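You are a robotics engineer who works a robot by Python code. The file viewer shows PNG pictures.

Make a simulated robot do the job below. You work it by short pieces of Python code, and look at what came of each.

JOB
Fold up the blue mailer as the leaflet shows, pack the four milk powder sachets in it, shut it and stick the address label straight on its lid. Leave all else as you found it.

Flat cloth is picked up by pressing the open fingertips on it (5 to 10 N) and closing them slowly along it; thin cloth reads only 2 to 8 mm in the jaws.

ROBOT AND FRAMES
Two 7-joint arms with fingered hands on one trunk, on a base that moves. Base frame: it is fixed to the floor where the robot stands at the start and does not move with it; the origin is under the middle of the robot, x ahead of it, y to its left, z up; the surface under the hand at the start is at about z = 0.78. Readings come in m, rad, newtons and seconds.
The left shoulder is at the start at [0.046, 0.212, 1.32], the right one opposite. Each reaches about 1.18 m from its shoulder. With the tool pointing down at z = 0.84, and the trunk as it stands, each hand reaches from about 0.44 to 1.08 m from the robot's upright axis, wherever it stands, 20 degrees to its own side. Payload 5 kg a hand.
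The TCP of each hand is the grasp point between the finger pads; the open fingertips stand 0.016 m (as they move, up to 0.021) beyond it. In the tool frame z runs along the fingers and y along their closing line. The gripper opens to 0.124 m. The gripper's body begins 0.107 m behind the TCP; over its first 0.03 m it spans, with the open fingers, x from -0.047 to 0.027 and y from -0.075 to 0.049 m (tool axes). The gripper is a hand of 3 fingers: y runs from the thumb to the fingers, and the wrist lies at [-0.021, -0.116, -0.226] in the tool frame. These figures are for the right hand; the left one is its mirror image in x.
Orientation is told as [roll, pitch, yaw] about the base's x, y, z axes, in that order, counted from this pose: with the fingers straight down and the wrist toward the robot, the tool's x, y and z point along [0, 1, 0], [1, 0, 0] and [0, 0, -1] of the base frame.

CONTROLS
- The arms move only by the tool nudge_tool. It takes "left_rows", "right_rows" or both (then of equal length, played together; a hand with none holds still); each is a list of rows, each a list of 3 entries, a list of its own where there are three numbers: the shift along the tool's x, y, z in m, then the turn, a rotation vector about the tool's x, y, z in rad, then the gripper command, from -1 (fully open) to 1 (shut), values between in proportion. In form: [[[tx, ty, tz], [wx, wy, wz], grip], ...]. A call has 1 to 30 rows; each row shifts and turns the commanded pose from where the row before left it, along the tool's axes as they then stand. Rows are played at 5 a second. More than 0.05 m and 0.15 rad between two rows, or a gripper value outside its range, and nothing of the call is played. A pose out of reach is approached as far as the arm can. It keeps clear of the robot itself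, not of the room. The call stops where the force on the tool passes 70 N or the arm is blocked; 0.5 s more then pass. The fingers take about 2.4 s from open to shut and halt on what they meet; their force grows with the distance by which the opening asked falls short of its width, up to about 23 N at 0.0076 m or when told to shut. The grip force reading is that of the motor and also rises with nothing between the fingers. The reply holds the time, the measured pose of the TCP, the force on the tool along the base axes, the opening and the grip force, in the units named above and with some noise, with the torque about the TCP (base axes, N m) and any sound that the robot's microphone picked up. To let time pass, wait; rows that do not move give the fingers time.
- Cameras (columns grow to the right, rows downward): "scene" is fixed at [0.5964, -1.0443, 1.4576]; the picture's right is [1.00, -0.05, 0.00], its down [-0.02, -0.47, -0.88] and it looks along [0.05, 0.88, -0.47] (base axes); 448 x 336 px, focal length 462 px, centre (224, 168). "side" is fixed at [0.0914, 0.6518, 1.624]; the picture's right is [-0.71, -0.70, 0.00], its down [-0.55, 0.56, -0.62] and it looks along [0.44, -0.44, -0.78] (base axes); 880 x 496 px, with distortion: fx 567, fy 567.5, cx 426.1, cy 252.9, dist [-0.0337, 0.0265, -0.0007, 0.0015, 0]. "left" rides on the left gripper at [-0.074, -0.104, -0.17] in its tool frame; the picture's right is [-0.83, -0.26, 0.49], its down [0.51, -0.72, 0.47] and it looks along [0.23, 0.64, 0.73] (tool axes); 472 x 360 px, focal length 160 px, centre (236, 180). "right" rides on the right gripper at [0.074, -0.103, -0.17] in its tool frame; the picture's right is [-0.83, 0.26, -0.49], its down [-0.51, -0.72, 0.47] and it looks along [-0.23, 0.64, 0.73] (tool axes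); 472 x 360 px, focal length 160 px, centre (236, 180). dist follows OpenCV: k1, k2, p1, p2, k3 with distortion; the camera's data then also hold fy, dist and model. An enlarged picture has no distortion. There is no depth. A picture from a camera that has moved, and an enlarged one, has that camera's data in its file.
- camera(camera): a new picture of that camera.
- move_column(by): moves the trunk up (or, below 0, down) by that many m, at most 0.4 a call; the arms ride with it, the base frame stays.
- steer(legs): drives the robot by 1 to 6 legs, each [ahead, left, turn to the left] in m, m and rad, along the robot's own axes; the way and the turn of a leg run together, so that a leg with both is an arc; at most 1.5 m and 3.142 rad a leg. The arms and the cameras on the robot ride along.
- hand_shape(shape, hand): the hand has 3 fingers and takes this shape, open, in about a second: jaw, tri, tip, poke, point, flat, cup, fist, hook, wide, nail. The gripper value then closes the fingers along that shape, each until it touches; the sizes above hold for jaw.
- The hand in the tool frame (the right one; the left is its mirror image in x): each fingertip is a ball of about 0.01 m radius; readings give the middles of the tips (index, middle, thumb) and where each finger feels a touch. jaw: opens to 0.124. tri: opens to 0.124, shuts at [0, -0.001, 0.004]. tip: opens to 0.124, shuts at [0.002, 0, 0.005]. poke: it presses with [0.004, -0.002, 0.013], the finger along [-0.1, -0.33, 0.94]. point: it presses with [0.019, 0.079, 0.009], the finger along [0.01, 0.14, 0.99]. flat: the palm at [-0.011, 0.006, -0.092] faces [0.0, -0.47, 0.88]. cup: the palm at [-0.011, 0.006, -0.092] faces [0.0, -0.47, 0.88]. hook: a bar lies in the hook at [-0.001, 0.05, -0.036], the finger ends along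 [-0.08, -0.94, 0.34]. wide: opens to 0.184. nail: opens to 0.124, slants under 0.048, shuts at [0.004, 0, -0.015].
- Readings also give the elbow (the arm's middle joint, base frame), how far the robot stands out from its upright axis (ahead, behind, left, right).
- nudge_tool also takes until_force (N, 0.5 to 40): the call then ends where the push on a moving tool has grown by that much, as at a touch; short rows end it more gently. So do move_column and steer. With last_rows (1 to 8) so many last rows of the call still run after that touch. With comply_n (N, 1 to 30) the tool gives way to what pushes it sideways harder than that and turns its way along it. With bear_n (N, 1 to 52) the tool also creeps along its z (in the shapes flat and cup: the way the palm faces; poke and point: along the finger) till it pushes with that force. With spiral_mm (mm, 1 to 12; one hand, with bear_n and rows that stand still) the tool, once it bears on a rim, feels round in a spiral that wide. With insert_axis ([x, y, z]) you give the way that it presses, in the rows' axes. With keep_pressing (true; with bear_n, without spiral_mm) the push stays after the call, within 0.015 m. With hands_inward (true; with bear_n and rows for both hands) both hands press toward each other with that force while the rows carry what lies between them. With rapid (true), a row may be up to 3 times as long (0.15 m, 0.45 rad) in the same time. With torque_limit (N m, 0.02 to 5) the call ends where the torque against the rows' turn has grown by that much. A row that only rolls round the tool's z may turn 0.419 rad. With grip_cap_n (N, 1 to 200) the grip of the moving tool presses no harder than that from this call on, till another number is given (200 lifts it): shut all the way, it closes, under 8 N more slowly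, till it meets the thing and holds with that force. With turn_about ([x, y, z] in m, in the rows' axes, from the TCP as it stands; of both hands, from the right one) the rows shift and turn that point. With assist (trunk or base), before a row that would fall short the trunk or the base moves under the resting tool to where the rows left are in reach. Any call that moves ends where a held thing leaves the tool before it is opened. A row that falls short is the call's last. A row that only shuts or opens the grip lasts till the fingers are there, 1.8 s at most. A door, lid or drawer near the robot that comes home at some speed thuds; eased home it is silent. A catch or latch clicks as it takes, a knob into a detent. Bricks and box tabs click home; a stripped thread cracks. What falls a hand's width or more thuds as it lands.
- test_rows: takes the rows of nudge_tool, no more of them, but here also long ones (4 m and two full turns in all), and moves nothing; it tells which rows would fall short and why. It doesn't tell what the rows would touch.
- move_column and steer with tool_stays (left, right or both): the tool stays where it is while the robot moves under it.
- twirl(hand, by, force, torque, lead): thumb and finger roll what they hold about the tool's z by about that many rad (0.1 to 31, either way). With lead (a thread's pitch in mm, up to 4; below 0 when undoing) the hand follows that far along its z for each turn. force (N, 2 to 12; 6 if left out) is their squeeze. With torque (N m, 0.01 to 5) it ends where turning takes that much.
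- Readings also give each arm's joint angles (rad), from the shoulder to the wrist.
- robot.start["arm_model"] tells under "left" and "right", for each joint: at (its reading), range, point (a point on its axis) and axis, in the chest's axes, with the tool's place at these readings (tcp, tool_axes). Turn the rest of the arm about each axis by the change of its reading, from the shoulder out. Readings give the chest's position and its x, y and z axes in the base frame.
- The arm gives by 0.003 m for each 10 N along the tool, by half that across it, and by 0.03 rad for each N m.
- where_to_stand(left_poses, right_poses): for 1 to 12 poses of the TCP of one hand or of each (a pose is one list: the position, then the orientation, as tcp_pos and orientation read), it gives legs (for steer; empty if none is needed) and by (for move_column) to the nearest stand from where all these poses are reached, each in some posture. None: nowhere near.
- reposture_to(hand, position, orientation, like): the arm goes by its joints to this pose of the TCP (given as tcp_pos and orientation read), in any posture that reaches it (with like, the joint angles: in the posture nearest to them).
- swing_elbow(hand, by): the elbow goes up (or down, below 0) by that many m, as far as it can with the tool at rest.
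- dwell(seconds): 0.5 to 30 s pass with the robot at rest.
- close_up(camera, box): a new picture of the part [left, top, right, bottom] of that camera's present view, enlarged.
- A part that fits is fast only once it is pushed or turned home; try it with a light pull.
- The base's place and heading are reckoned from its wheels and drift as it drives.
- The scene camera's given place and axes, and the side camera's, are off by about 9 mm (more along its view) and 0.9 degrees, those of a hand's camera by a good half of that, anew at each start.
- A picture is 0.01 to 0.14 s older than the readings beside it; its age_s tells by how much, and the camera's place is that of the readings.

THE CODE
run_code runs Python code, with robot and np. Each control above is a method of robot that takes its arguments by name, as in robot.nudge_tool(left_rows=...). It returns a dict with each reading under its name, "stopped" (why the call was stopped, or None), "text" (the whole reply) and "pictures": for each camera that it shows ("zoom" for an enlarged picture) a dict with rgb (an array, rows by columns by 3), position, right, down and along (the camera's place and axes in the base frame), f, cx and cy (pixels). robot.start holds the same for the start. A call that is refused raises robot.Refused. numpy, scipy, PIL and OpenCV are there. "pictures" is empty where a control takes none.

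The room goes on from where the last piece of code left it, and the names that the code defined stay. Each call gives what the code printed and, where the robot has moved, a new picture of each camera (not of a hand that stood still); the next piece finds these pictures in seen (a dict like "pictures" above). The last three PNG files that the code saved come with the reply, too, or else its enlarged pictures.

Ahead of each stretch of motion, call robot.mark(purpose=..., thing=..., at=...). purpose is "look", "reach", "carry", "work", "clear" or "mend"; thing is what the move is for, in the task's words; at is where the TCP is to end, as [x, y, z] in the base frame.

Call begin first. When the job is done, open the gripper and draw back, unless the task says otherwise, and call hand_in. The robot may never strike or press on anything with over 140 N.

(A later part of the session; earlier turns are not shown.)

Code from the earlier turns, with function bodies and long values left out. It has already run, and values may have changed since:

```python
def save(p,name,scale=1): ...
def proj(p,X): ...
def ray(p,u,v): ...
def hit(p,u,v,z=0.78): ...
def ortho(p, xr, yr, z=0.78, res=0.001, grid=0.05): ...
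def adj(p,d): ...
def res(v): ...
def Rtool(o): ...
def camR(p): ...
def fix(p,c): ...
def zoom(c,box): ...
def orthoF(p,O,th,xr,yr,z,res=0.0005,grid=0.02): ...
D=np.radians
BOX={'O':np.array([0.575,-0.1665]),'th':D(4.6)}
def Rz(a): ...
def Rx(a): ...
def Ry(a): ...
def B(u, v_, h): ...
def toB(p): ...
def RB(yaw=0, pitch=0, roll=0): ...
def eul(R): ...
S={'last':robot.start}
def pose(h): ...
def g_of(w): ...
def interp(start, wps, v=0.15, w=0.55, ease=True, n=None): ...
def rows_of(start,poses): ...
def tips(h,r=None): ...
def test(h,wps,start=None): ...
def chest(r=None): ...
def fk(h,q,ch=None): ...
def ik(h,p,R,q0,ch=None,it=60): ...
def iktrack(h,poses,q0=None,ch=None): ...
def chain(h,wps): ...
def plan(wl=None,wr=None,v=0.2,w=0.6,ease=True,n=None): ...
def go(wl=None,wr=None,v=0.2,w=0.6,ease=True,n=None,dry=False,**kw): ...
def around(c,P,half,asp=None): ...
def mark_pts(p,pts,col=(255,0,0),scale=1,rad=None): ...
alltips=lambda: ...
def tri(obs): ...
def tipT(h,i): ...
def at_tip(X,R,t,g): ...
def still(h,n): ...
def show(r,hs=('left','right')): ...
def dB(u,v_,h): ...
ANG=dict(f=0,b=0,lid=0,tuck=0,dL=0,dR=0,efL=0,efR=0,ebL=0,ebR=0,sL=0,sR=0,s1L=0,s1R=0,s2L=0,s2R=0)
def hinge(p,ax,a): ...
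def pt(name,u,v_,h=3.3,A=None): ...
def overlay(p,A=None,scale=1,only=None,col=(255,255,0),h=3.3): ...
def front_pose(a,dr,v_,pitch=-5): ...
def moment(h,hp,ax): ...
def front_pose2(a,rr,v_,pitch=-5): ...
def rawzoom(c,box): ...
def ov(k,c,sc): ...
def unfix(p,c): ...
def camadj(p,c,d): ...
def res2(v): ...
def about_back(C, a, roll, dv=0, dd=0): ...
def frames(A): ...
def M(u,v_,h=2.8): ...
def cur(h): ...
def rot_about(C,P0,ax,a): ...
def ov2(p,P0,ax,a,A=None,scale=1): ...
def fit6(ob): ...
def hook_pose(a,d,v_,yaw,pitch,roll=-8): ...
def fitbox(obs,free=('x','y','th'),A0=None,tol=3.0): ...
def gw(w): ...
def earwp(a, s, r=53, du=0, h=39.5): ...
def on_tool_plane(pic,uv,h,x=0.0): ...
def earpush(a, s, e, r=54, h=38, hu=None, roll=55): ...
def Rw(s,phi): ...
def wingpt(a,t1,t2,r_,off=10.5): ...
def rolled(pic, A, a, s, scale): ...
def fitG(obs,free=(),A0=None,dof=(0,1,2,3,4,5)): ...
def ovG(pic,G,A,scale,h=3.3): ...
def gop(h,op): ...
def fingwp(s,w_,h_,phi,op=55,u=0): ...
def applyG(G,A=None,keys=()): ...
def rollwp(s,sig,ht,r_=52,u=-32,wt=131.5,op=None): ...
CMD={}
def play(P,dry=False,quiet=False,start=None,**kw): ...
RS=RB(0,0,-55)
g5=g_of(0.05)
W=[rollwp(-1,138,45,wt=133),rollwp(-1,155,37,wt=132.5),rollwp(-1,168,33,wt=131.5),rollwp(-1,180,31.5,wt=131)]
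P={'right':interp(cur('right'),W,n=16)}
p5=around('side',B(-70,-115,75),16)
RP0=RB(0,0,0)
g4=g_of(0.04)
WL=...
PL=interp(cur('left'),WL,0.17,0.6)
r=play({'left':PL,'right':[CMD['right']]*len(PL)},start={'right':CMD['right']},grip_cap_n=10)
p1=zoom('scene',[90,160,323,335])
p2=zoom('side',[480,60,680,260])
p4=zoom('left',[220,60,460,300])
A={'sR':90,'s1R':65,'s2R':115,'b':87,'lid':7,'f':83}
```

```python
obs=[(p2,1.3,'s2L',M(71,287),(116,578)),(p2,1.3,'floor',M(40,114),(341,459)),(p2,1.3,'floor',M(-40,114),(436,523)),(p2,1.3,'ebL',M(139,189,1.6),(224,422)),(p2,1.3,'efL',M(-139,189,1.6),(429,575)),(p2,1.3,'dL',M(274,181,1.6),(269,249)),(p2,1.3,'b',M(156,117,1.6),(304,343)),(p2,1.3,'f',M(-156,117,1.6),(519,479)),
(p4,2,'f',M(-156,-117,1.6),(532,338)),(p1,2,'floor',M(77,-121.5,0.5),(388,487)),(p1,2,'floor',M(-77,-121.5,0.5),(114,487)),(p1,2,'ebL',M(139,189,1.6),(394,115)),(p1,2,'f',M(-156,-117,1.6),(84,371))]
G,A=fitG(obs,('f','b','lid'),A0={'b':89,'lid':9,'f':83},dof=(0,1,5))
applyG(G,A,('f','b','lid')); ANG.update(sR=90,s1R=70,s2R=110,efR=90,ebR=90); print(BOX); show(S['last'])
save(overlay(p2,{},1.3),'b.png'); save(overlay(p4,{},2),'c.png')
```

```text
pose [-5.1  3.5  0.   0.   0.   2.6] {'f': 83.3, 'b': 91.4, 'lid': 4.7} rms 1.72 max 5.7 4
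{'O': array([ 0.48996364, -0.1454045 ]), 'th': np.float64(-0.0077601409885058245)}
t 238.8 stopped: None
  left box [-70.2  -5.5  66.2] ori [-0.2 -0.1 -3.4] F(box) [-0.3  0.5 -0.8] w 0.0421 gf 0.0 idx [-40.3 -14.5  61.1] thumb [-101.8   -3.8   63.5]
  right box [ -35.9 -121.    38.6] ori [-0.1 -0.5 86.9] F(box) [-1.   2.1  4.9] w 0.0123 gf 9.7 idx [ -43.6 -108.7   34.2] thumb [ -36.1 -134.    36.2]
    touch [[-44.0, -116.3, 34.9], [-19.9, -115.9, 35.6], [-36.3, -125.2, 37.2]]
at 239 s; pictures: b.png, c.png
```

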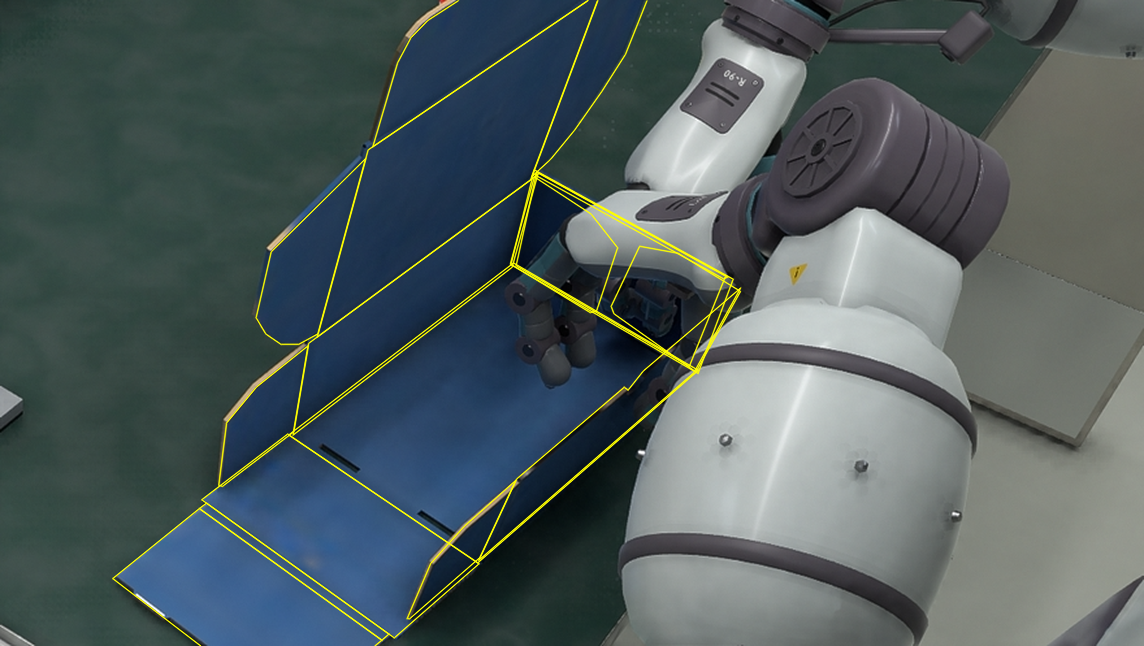

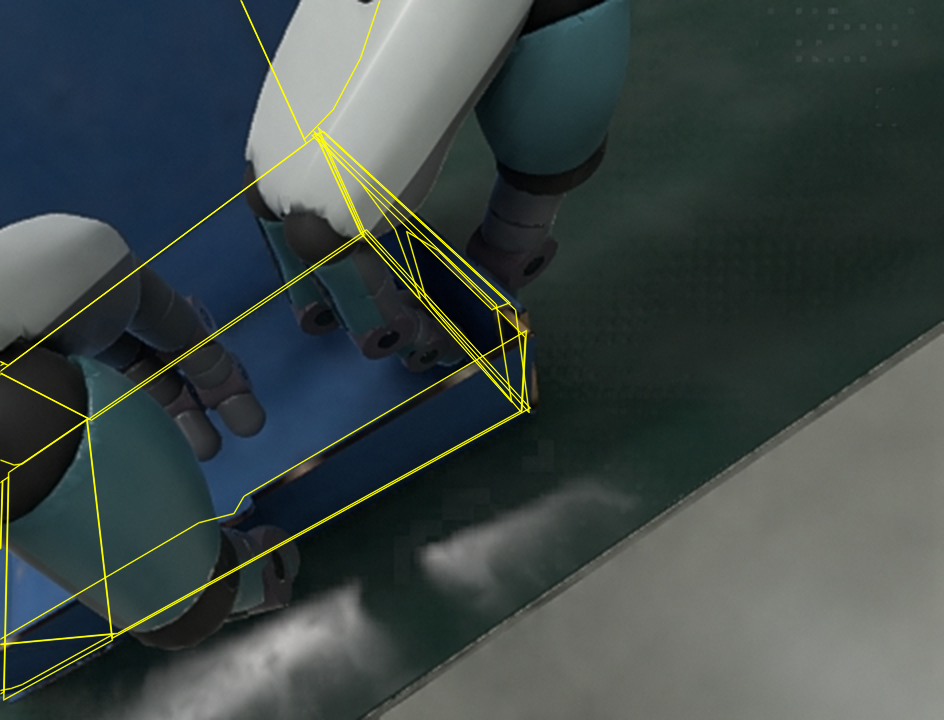

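```python
def sounds(r): 
    x=[l for l in r['text'].split('\n') if any(k in l.lower() for k in('sound','click','heard','thud','microphone'))]
    if x: print('SOUND',x)
c=cur('left')
r=go([(c[0]+dB(17,0,0),c[1],c[2])],n=6); sounds(r); show(r,('right',))
p4=zoom('left',[280,110,400,220]); p2=zoom('side',[480,60,680,260]); p1=zoom('scene',[90,160,323,335])
save(overlay(p2,{'f':90},1.3),'b.png'); save(np.clip(p4['rgb'].astype(float)*1.8,0,255).astype(np.uint8),'c.png',2); save(overlay(p1,{'f':90},2),'a.png')
```

```text
t 240.4 stopped: None
  left box [-53.9  -4.6  68.7] ori [-0.2 -0.1 -3.4] F(box) [-2.8  1.3  1. ] w 0.0408 gf 0.1 idx [-24.  -13.6  63.6] thumb [-85.8  -2.4  64.3]
    touch [None, None, [-76.9, -3.5, 66.0]]
t 240.4 stopped: None
  right box [ -36.3 -119.5   40.1] ori [-0.1 -0.5 86.8] F(box) [ 1.9 -1.2  5.2] w 0.0119 gf 9.6 idx [ -44.  -107.2   35.7] thumb [ -36.9 -133.6   38. ]
    touch [[-45.7, -114.8, 36.0], [-20.8, -116.1, 37.8], [-36.7, -124.4, 37.1]]
at 240 s; pictures: scene, left, side, b.png, c.png, a.png
```

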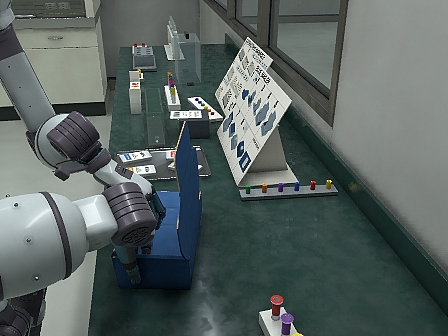

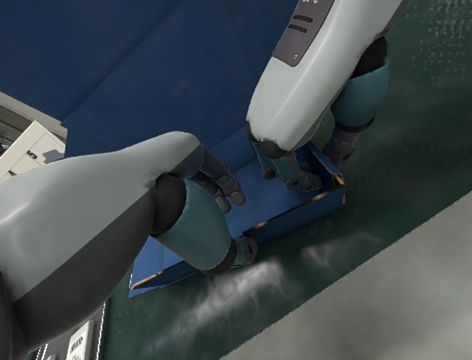

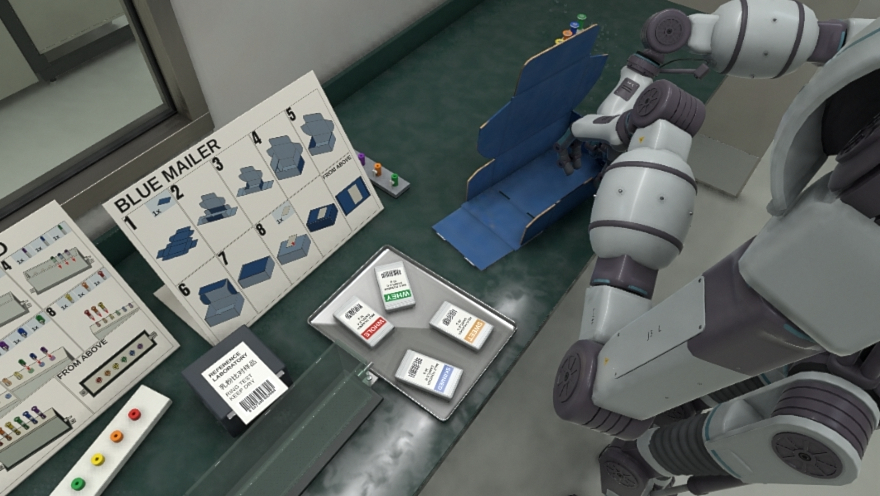

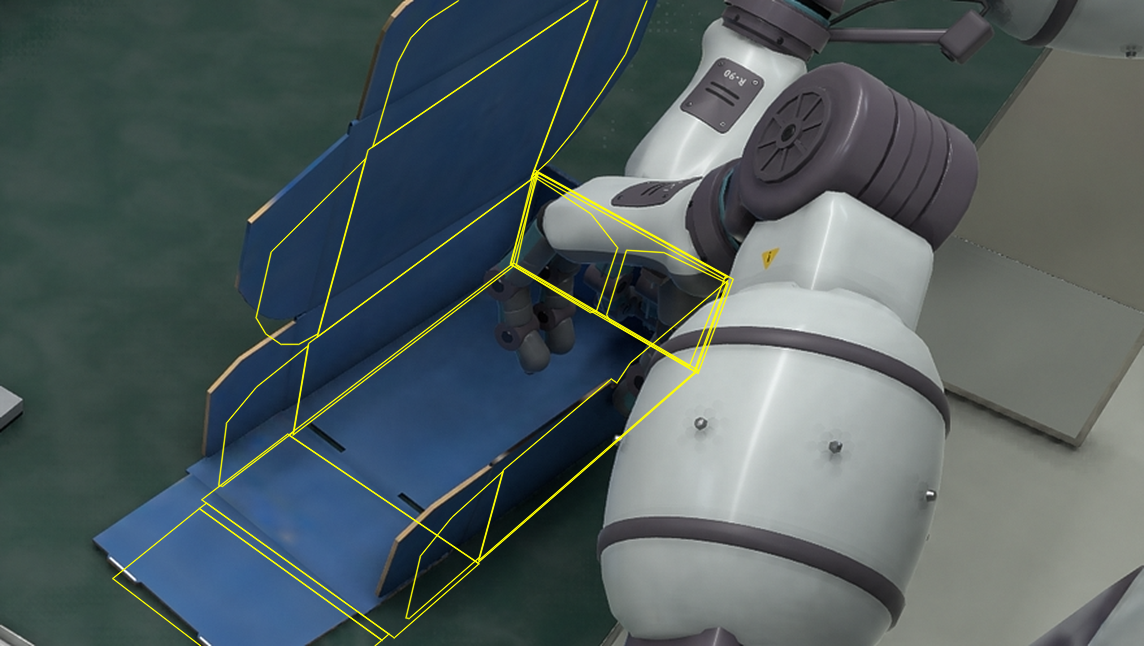

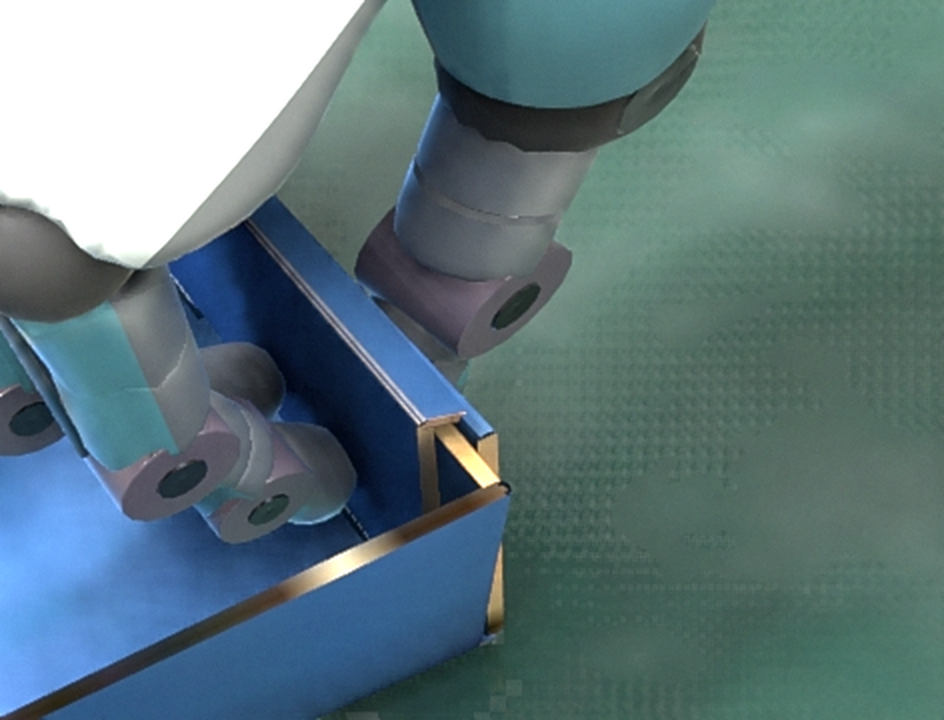

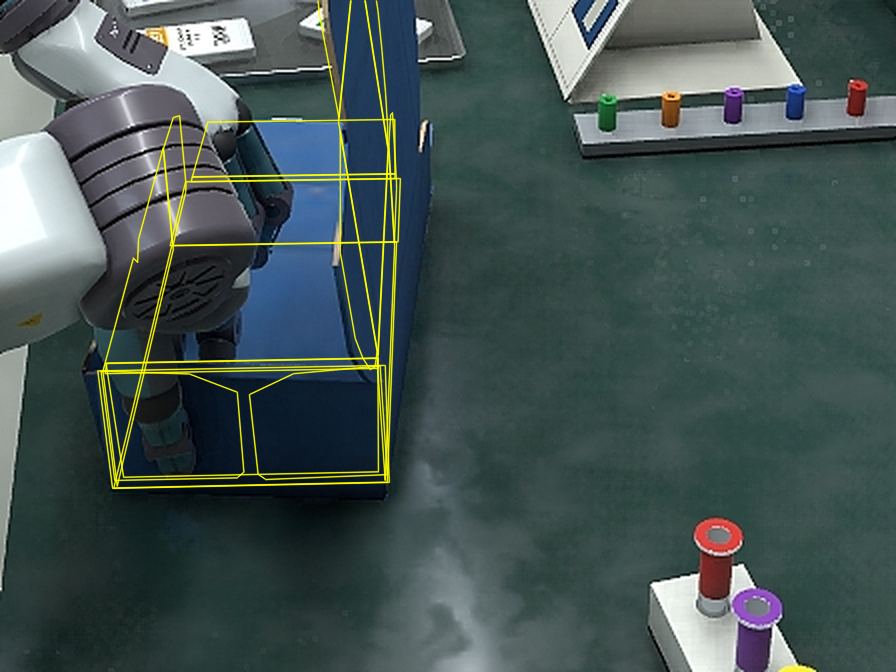

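```python
obs=[(p2,1.3,'s2L',M(71,287),(93,541)),(p2,1.3,'floor',M(40,114),(328,438)),(p2,1.3,'floor',M(-40,114),(414,505)),(p2,1.3,'ebL',M(139,189,1.6),(208,392)),(p2,1.3,'efL',M(-139,189,1.6),(395,543)),(p2,1.3,'dL',M(274,181,1.6),(249,221)),(p2,1.3,'b',M(156,117,1.6),(292,324)),(p2,1.3,'f',M(-156,117,1.6),(490,467)),
(p4,2,'f',M(-156,-117,1.6),(504,487)),(p1,2,'floor',M(77,-121.5,0.5),(386,498)),(p1,2,'ebL',M(139,189,1.6),(424,122)),(p1,2,'f',M(-156,-117,1.6),(84,371))]
G,A=fitG(obs,('f','b','lid'),dof=(0,1,5))
applyG(G,A,('f','b','lid')); print(BOX); show(S['last'])
save(overlay(p2,{},1.3),'b.png'); save(overlay(p4,{},2),'c.png')
WL=[(B(-76,15,45),RB(0,-2,0),g_of(0.03)),(B(-78,26,24),RB(0,0,0),g_of(0.012)),(B(-78.3,27,21.5),RB(0,2,0),1.0),(B(-77,27,21),RB(0,16,0),1.0)]
go(WL,dry=True)
for q,e in iktrack('left',plan(WL)['left'])[::3]: print(np.round(q,2),round(e,4))
```

```text
pose [ 8.8 -4.9  0.   0.   0.  -4.5] {'f': 83.8, 'b': 92.0, 'lid': 3.2} rms 1.38 max 3.0 6
{'O': array([ 0.49873338, -0.15042093]), 'th': np.float64(-0.08569000505267621)}
t 240.4 stopped: None
  left box [-62.6  -4.6  68.7] ori [-0.2 -0.1 -3.4] F(box) [-2.9  1.1  1. ] w 0.0408 gf 0.1 idx [-32.1 -11.2  63.6] thumb [-94.6  -4.8  64.3]
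    touch [None, None, [-85.6, -5.3, 66.0]]
  right box [ -36.1 -117.7   40.1] ori [-0.1 -0.5 86.8] F(box) [ 2.  -1.   5.2] w 0.0119 gf 9.6 idx [ -44.6 -106.    35.7] thumb [ -35.6 -131.8   38. ]
    touch [[-45.8, -113.8, 36.0], [-20.8, -113.1, 37.8], [-36.0, -122.7, 37.1]]
rows 8 ['every row is in reach']
[ 0.4   0.17 -1.03  2.07 -0.27 -1.65  0.93] 0.0
[ 0.37  0.23 -1.02  2.06 -0.25 -1.58  0.94] 0.0001
[ 0.41  0.17 -0.93  2.   -0.03 -1.72  0.86] 0.0
at 240 s; pictures: scene, side, b.png, c.png
```

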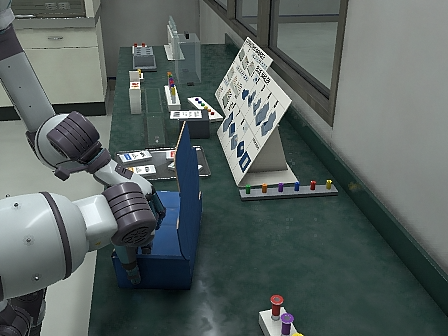

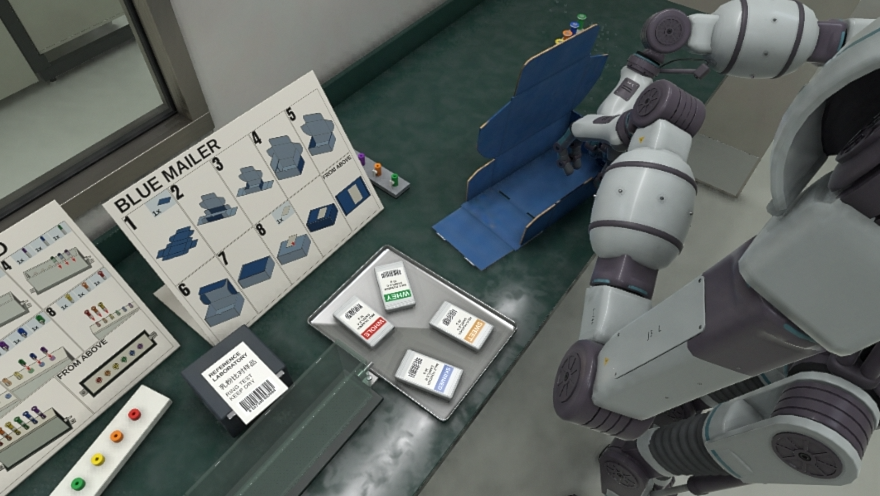

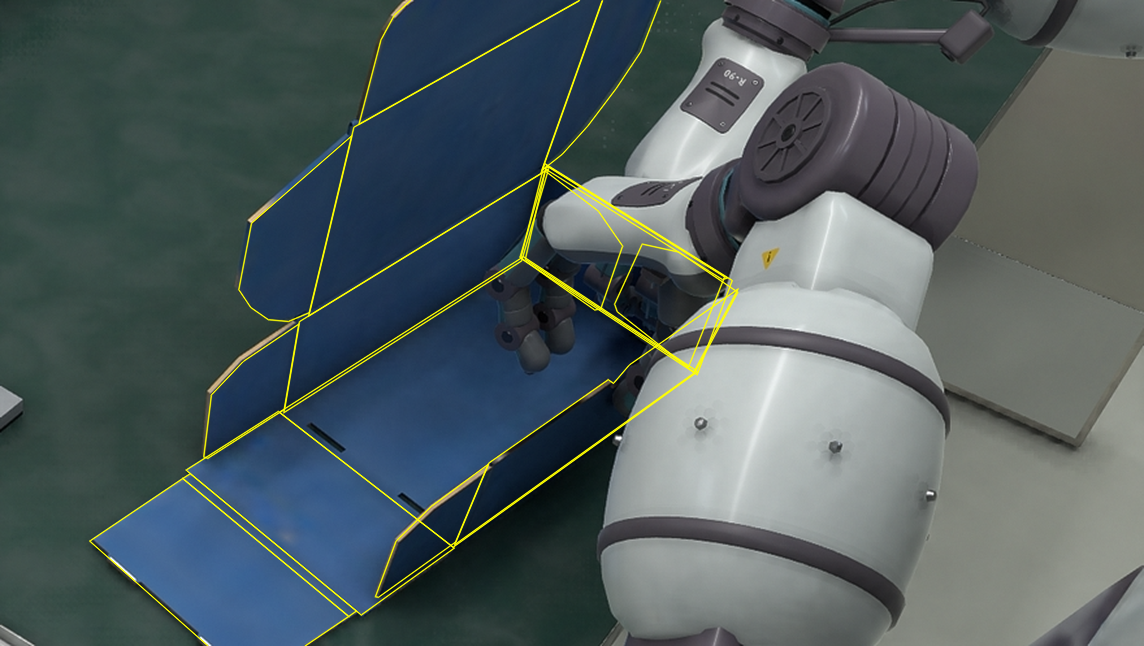

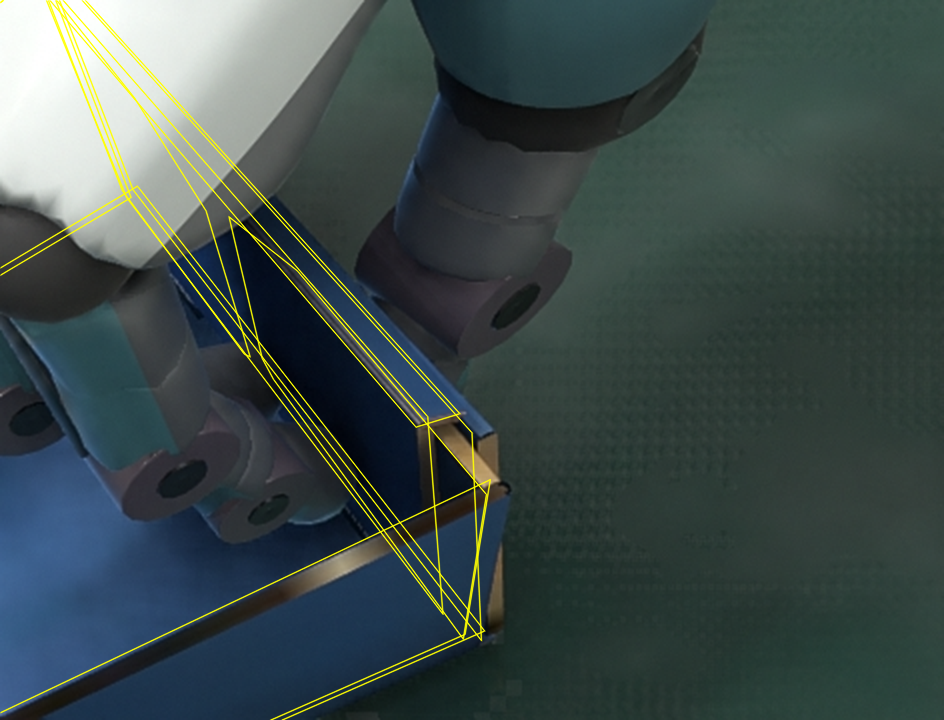

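```python
robot.mark(purpose="mend", thing="the mailer's front wall, whose ear holds the tabs up", at=B(-77,27,21).tolist())
P=plan(WL[:3],n=8); P['left']+=[P['left'][-1]]*2
r=play(P,grip_cap_n=200)
if not r['stopped'] and r['left_width']<0.006:
    c=CMD['left']; piv=toB(c[0]+c[1]@np.array([0,0,0.004]))
    seq=[c,c]+[rot_about((c[0]+dB(1.6*k/7,0,0),c[1],1.0),piv,(0,1,0),14*k/7) for k in range(1,8)]; seq+=[seq[-1]]*2
    r=play({'left':seq},start={'left':c},bear_n=14,keep_pressing=True); sounds(r); show(r,('right',))
p4=zoom('left',[250,60,450,260]); p2=zoom('side',[480,60,680,260]); p1=zoom('scene',[90,160,323,335])
save(overlay(p2,{'f':90},1.3),'b.png'); save(np.clip(p4['rgb'].astype(float)*1.6,0,255).astype(np.uint8),'c.png',2); save(overlay(p1,{'f':90},2),'a.png')
```

```text
t 242.9 stopped: None
  left box [-76.8  25.4  24.9] ori [-0.2  1.7 -4.6] F(box) [ 3.7 -2.   8.5] w 0.0127 gf 22.8 idx [-64.4  16.1  22. ] thumb [-81.6  23.9  24.6]
    touch [[-70.7, 17.4, 20.2], [-69.0, 41.8, 19.8], [-74.4, 22.9, 26.0]]
   {'left_mean force': [2.33, -1.53, 7.74], 'right_mean force': [1.21, 0.48, 5.28]}
at 243 s; pictures: scene, left, side, b.png, c.png, a.png
```

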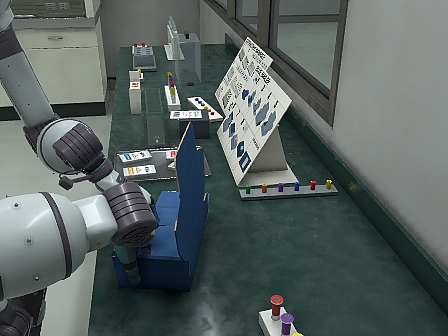

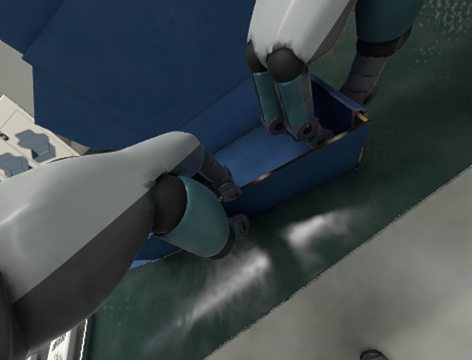

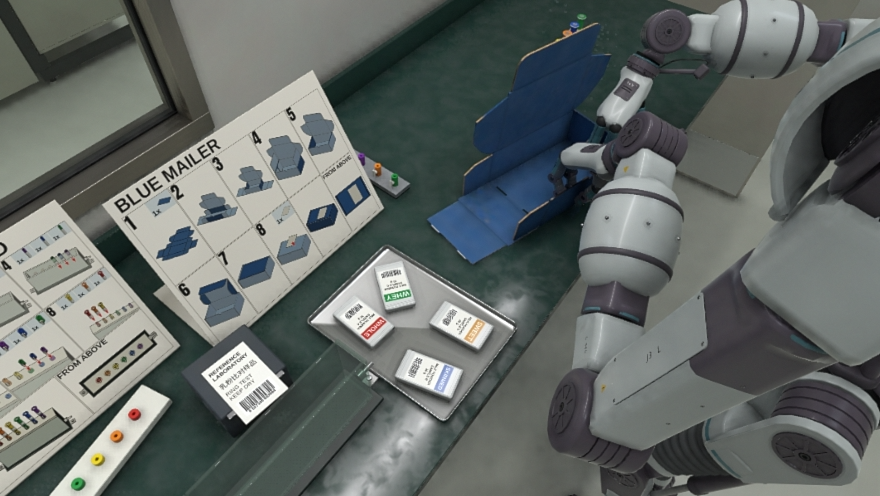

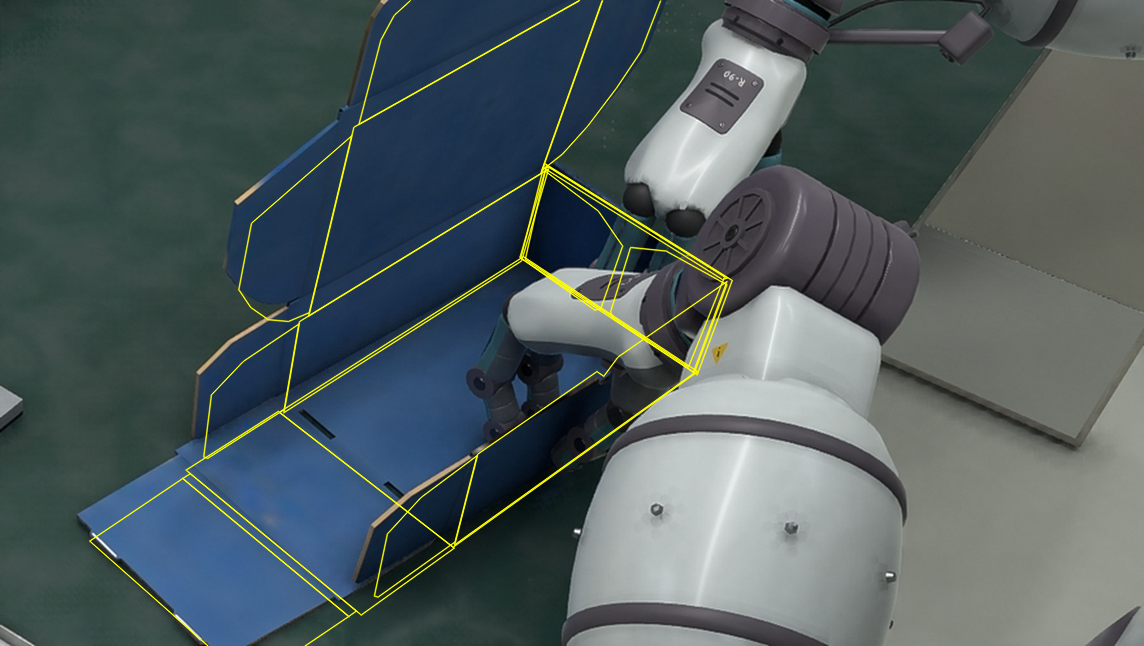

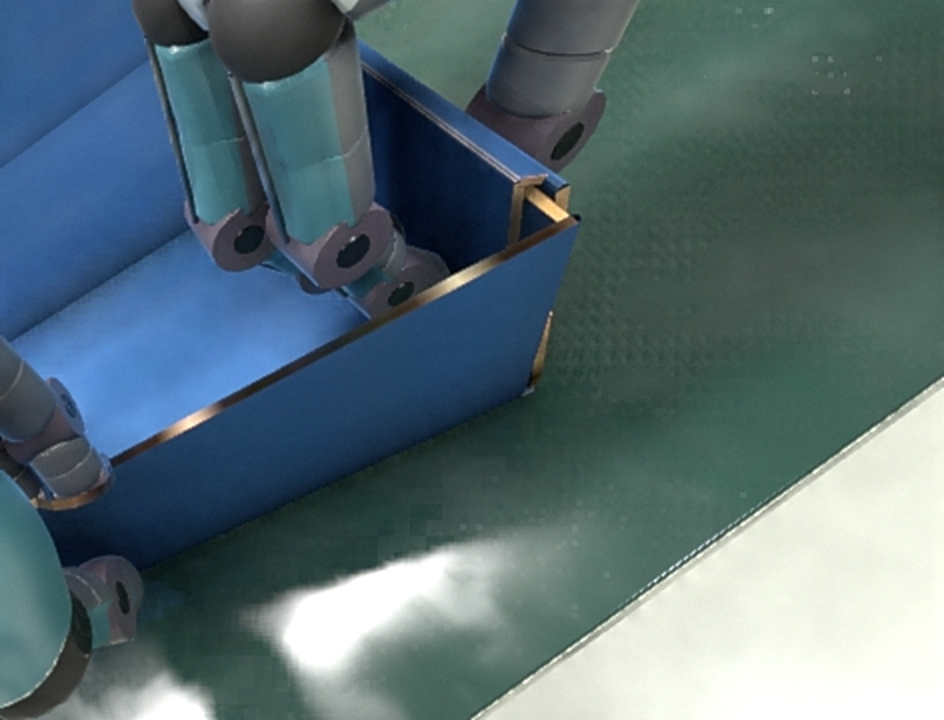

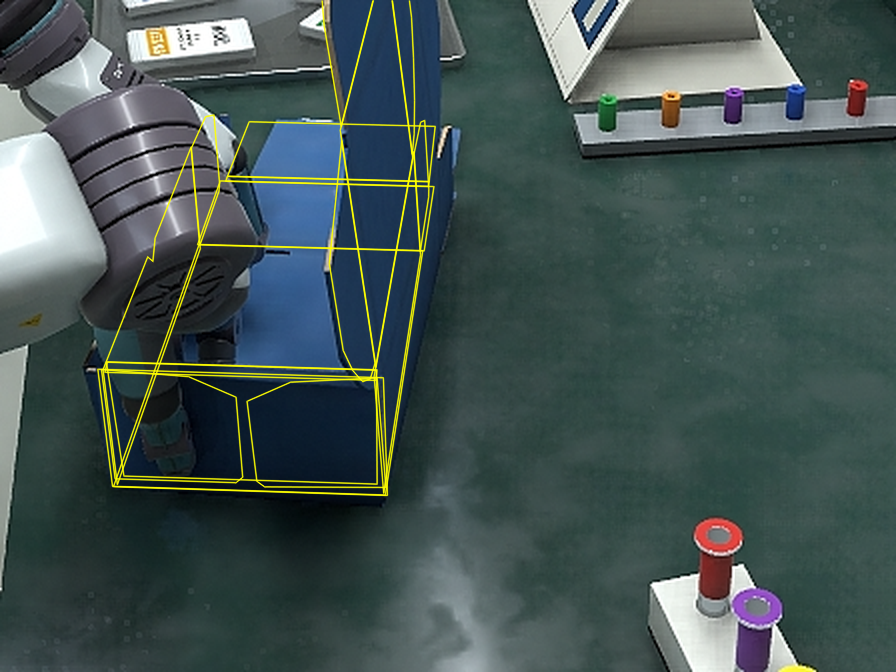

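```python
obs=[(p2,1.3,'s2L',M(71,287),(78,515)),(p2,1.3,'floor',M(40,114),(317,424)),(p2,1.3,'ebL',M(139,189,1.6),(198,375)),(p2,1.3,'efL',M(-139,189,1.6),(371,526)),(p2,1.3,'dL',M(274,181,1.6),(236,203)),(p2,1.3,'b',M(156,117,1.6),(286,308)),(p2,1.3,'f',M(-156,117,1.6),(470,456)),
(p4,2,'f',M(-156,-117,1.6),(574,219)),(p1,2,'floor',M(77,-121.5,0.5),(383,505)),(p1,2,'ebL',M(139,189,1.6),(448,128)),(p1,2,'f',M(-156,-117,1.6),(85,369))]
G,A=fitG(obs,('f','b','lid'),dof=(0,1,5))
applyG(G,A,('f','b','lid')); print(BOX); show(S['last'])
c=CMD['left']; c=(c[0],c[1],1.0); piv=toB(tips('left').mean(0)); piv[0]=toB(tips('left')[0]*0.5+tips('left')[2]*0.5)[0]
seq=[]
for k in range(1,9):
    x=rot_about(c,piv,(0,1,0),14*k/8); x=rot_about(x,piv,(0,0,1),-2*min(k/3,1)); seq.append((x[0]+dB(3*k/8,0,0),x[1],1.0))
seq+=[seq[-1]]*2
r=play({'left':seq},start={'left':c},bear_n=14,keep_pressing=True); sounds(r); show(r,('right',))
p4=zoom('left',[250,60,450,260]); p2=zoom('side',[480,60,680,260]); p1=zoom('scene',[90,160,323,335])
save(overlay(p2,{'f':90},1.3),'b.png'); save(np.clip(p4['rgb'].astype(float)*1.6,0,255).astype(np.uint8),'c.png',2); save(overlay(p1,{'f':90},2),'a.png')
```

```text
pose [ 5.6 -1.4  0.   0.   0.  -3.3] {'f': 84.5, 'b': 92.4, 'lid': 2.6} rms 1.21 max 2.7 0
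{'O': array([ 0.50423024, -0.15230966]), 'th': np.float64(-0.14267216622906967)}
t 242.9 stopped: None
  left box [-83.8  22.1  24.9] ori [-0.2  1.7 -4.6] F(box) [ 3.8 -1.8  8.5] w 0.0127 gf 22.8 idx [-70.9  13.5  22. ] thumb [-88.5  20.3  24.6]
    touch [[-77.3, 14.4, 20.2], [-77.0, 38.9, 19.8], [-81.3, 19.7, 26.0]]
  right box [ -35.4 -118.    39.8] ori [-0.1 -0.4 86.9] F(box) [1.2 0.5 4.6] w 0.0119 gf 9.9 idx [ -44.6 -106.9   35.4] thumb [ -35.  -131.6   37.4]
    touch [[-44.8, -113.9, 35.6], [-20.6, -114.0, 36.5], [-35.1, -123.0, 37.8]]
   {'left_mean force': [2.33, -1.53, 7.74], 'right_mean force': [1.21, 0.48, 5.28]}
t 245.0 stopped: None
  left box [-80.5  22.6  24.2] ori [ 0.5 15.2 -6.4] F(box) [ 0.4 -2.2 14.6] w 0.0123 gf 23.3 idx [-68.8  14.7  18. ] thumb [-87.7  20.7  25.1]
    touch [[-76.2, 15.1, 16.6], [-76.1, 41.6, 12.3], [-79.5, 20.3, 25.8]]
   {'left_mean force': [1.07, -1.86, 14.28], 'left_still pressing with': 14, 'right_mean force': [1.24, 0.81, 3.9]}
t 245.0 stopped: None
  right box [ -35.6 -118.1   39.7] ori [-0.1 -0.4 86.9] F(box) [1.7 1.4 3.1] w 0.012 gf 10.3 idx [ -44.8 -106.9   35.3] thumb [ -33.9 -132.2   37.8]
    touch [[-45.5, -114.4, 35.6], [-21.6, -113.8, 36.6], [-34.5, -122.7, 37.3]]
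   {'left_mean force': [1.07, -1.86, 14.28], 'left_still pressing with': 14, 'right_mean force': [1.24, 0.81, 3.9]}
at 245 s; pictures: scene, left, side, b.png, c.png, a.png
```

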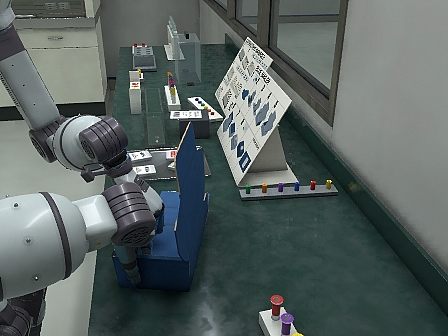

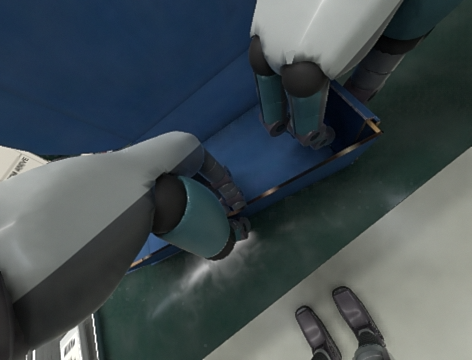

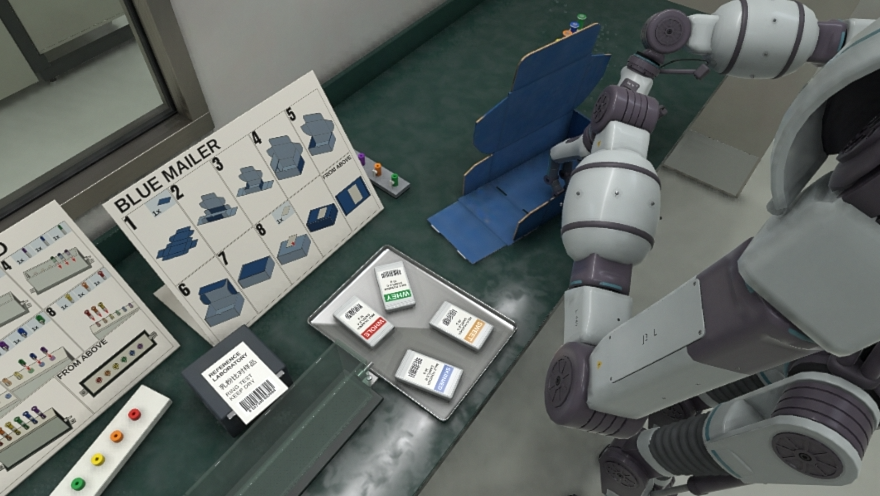

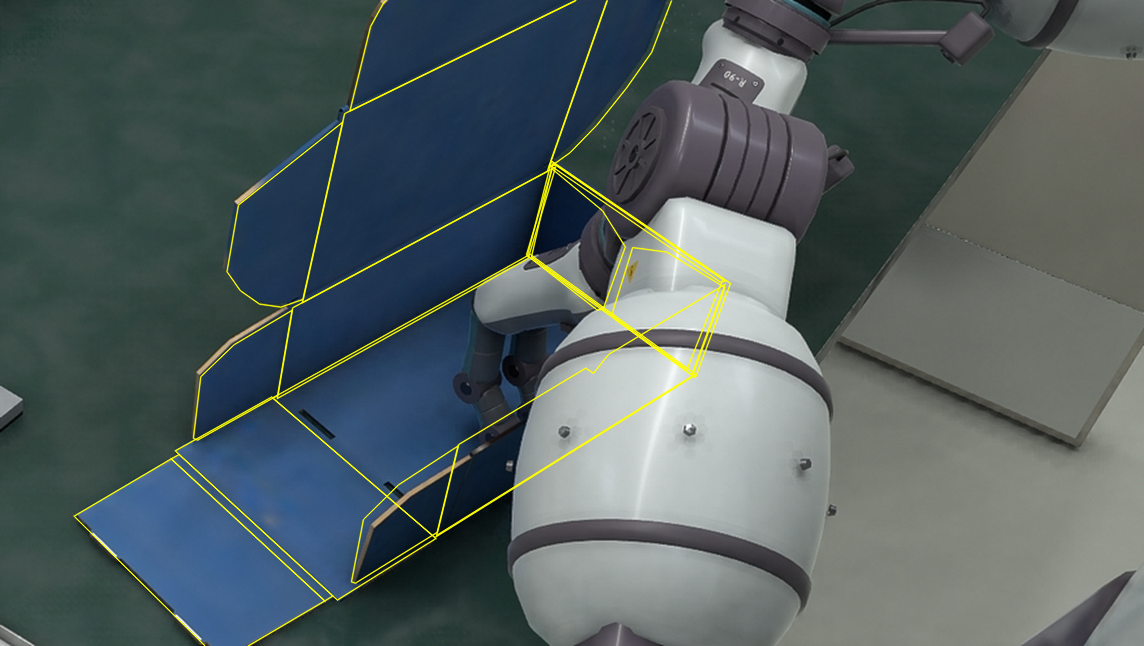

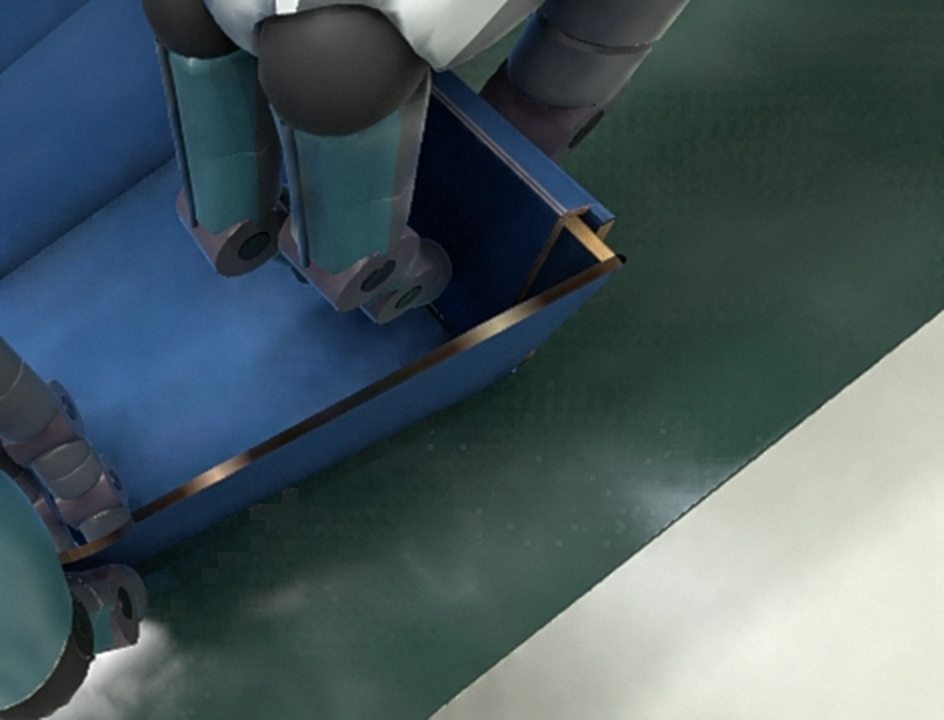

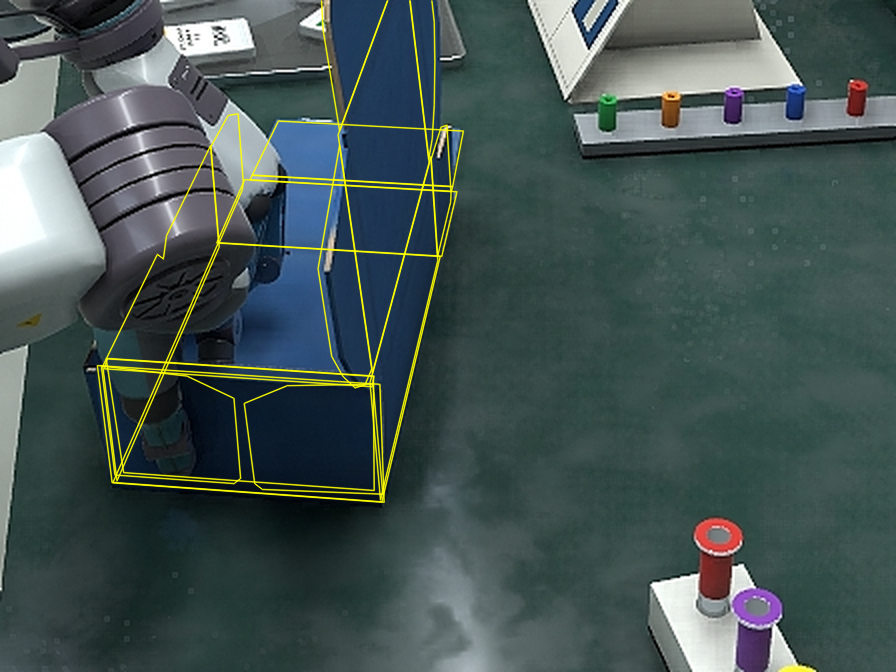

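```python
x=rollwp(-1,166,34,r_=50,u=-32,wt=131.5); print(toB(x[0]),(1-x[2])*92)
c=cur('right')
P={'right':interp((c[0],c[1],x[2]),[x],n=4)+[x]*2}
r=play(P,grip_cap_n=200); sounds(r); show(r,('left',))
p4=zoom('left',[250,60,450,260]); p2=zoom('side',[480,60,680,260]); p1=zoom('scene',[90,160,323,335])
save(overlay(p2,{'f':90},1.3),'b.png'); save(np.clip(p4['rgb'].astype(float)*1.6,0,255).astype(np.uint8),'c.png',2); save(overlay(p1,{'f':90},2),'a.png')
```

```text
[ -35.3        -112.21066328   41.09526566] 20.87085682310129
t 246.7 stopped: None
  right box [ -34.7 -114.3   41. ] ori [ 0.2 -6.  81.9] F(box) [-0.2 -1.1 -1.5] w 0.0228 gf 0.1 idx [-42.6 -96.8  39.3] thumb [ -34.6 -133.1   37.1]
    touch [[-42.8, -106.1, 37.3], [-18.6, -106.2, 36.8], [-34.5, -124.8, 37.1]]
   {'left_mean force': [2.98, -2.06, 12.65], 'left_still pressing with': 14, 'right_mean force': [-0.99, -1.04, -0.31]}
t 246.7 stopped: None
  left box [-78.9  23.4  24.1] ori [ 0.6 15.5 -6.3] F(box) [ 2.3 -1.6 12.9] w 0.0117 gf 22.7 idx [-67.3  15.5  17.9] thumb [-85.4  20.6  25.2]
    touch [[-73.5, 16.0, 17.5], [-73.6, 39.7, 16.4], [-77.4, 21.5, 25.3]]
   {'left_mean force': [2.98, -2.06, 12.65], 'left_still pressing with': 14, 'right_mean force': [-0.99, -1.04, -0.31]}
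at 247 s; pictures: scene, right, side, b.png, c.png, a.png
```

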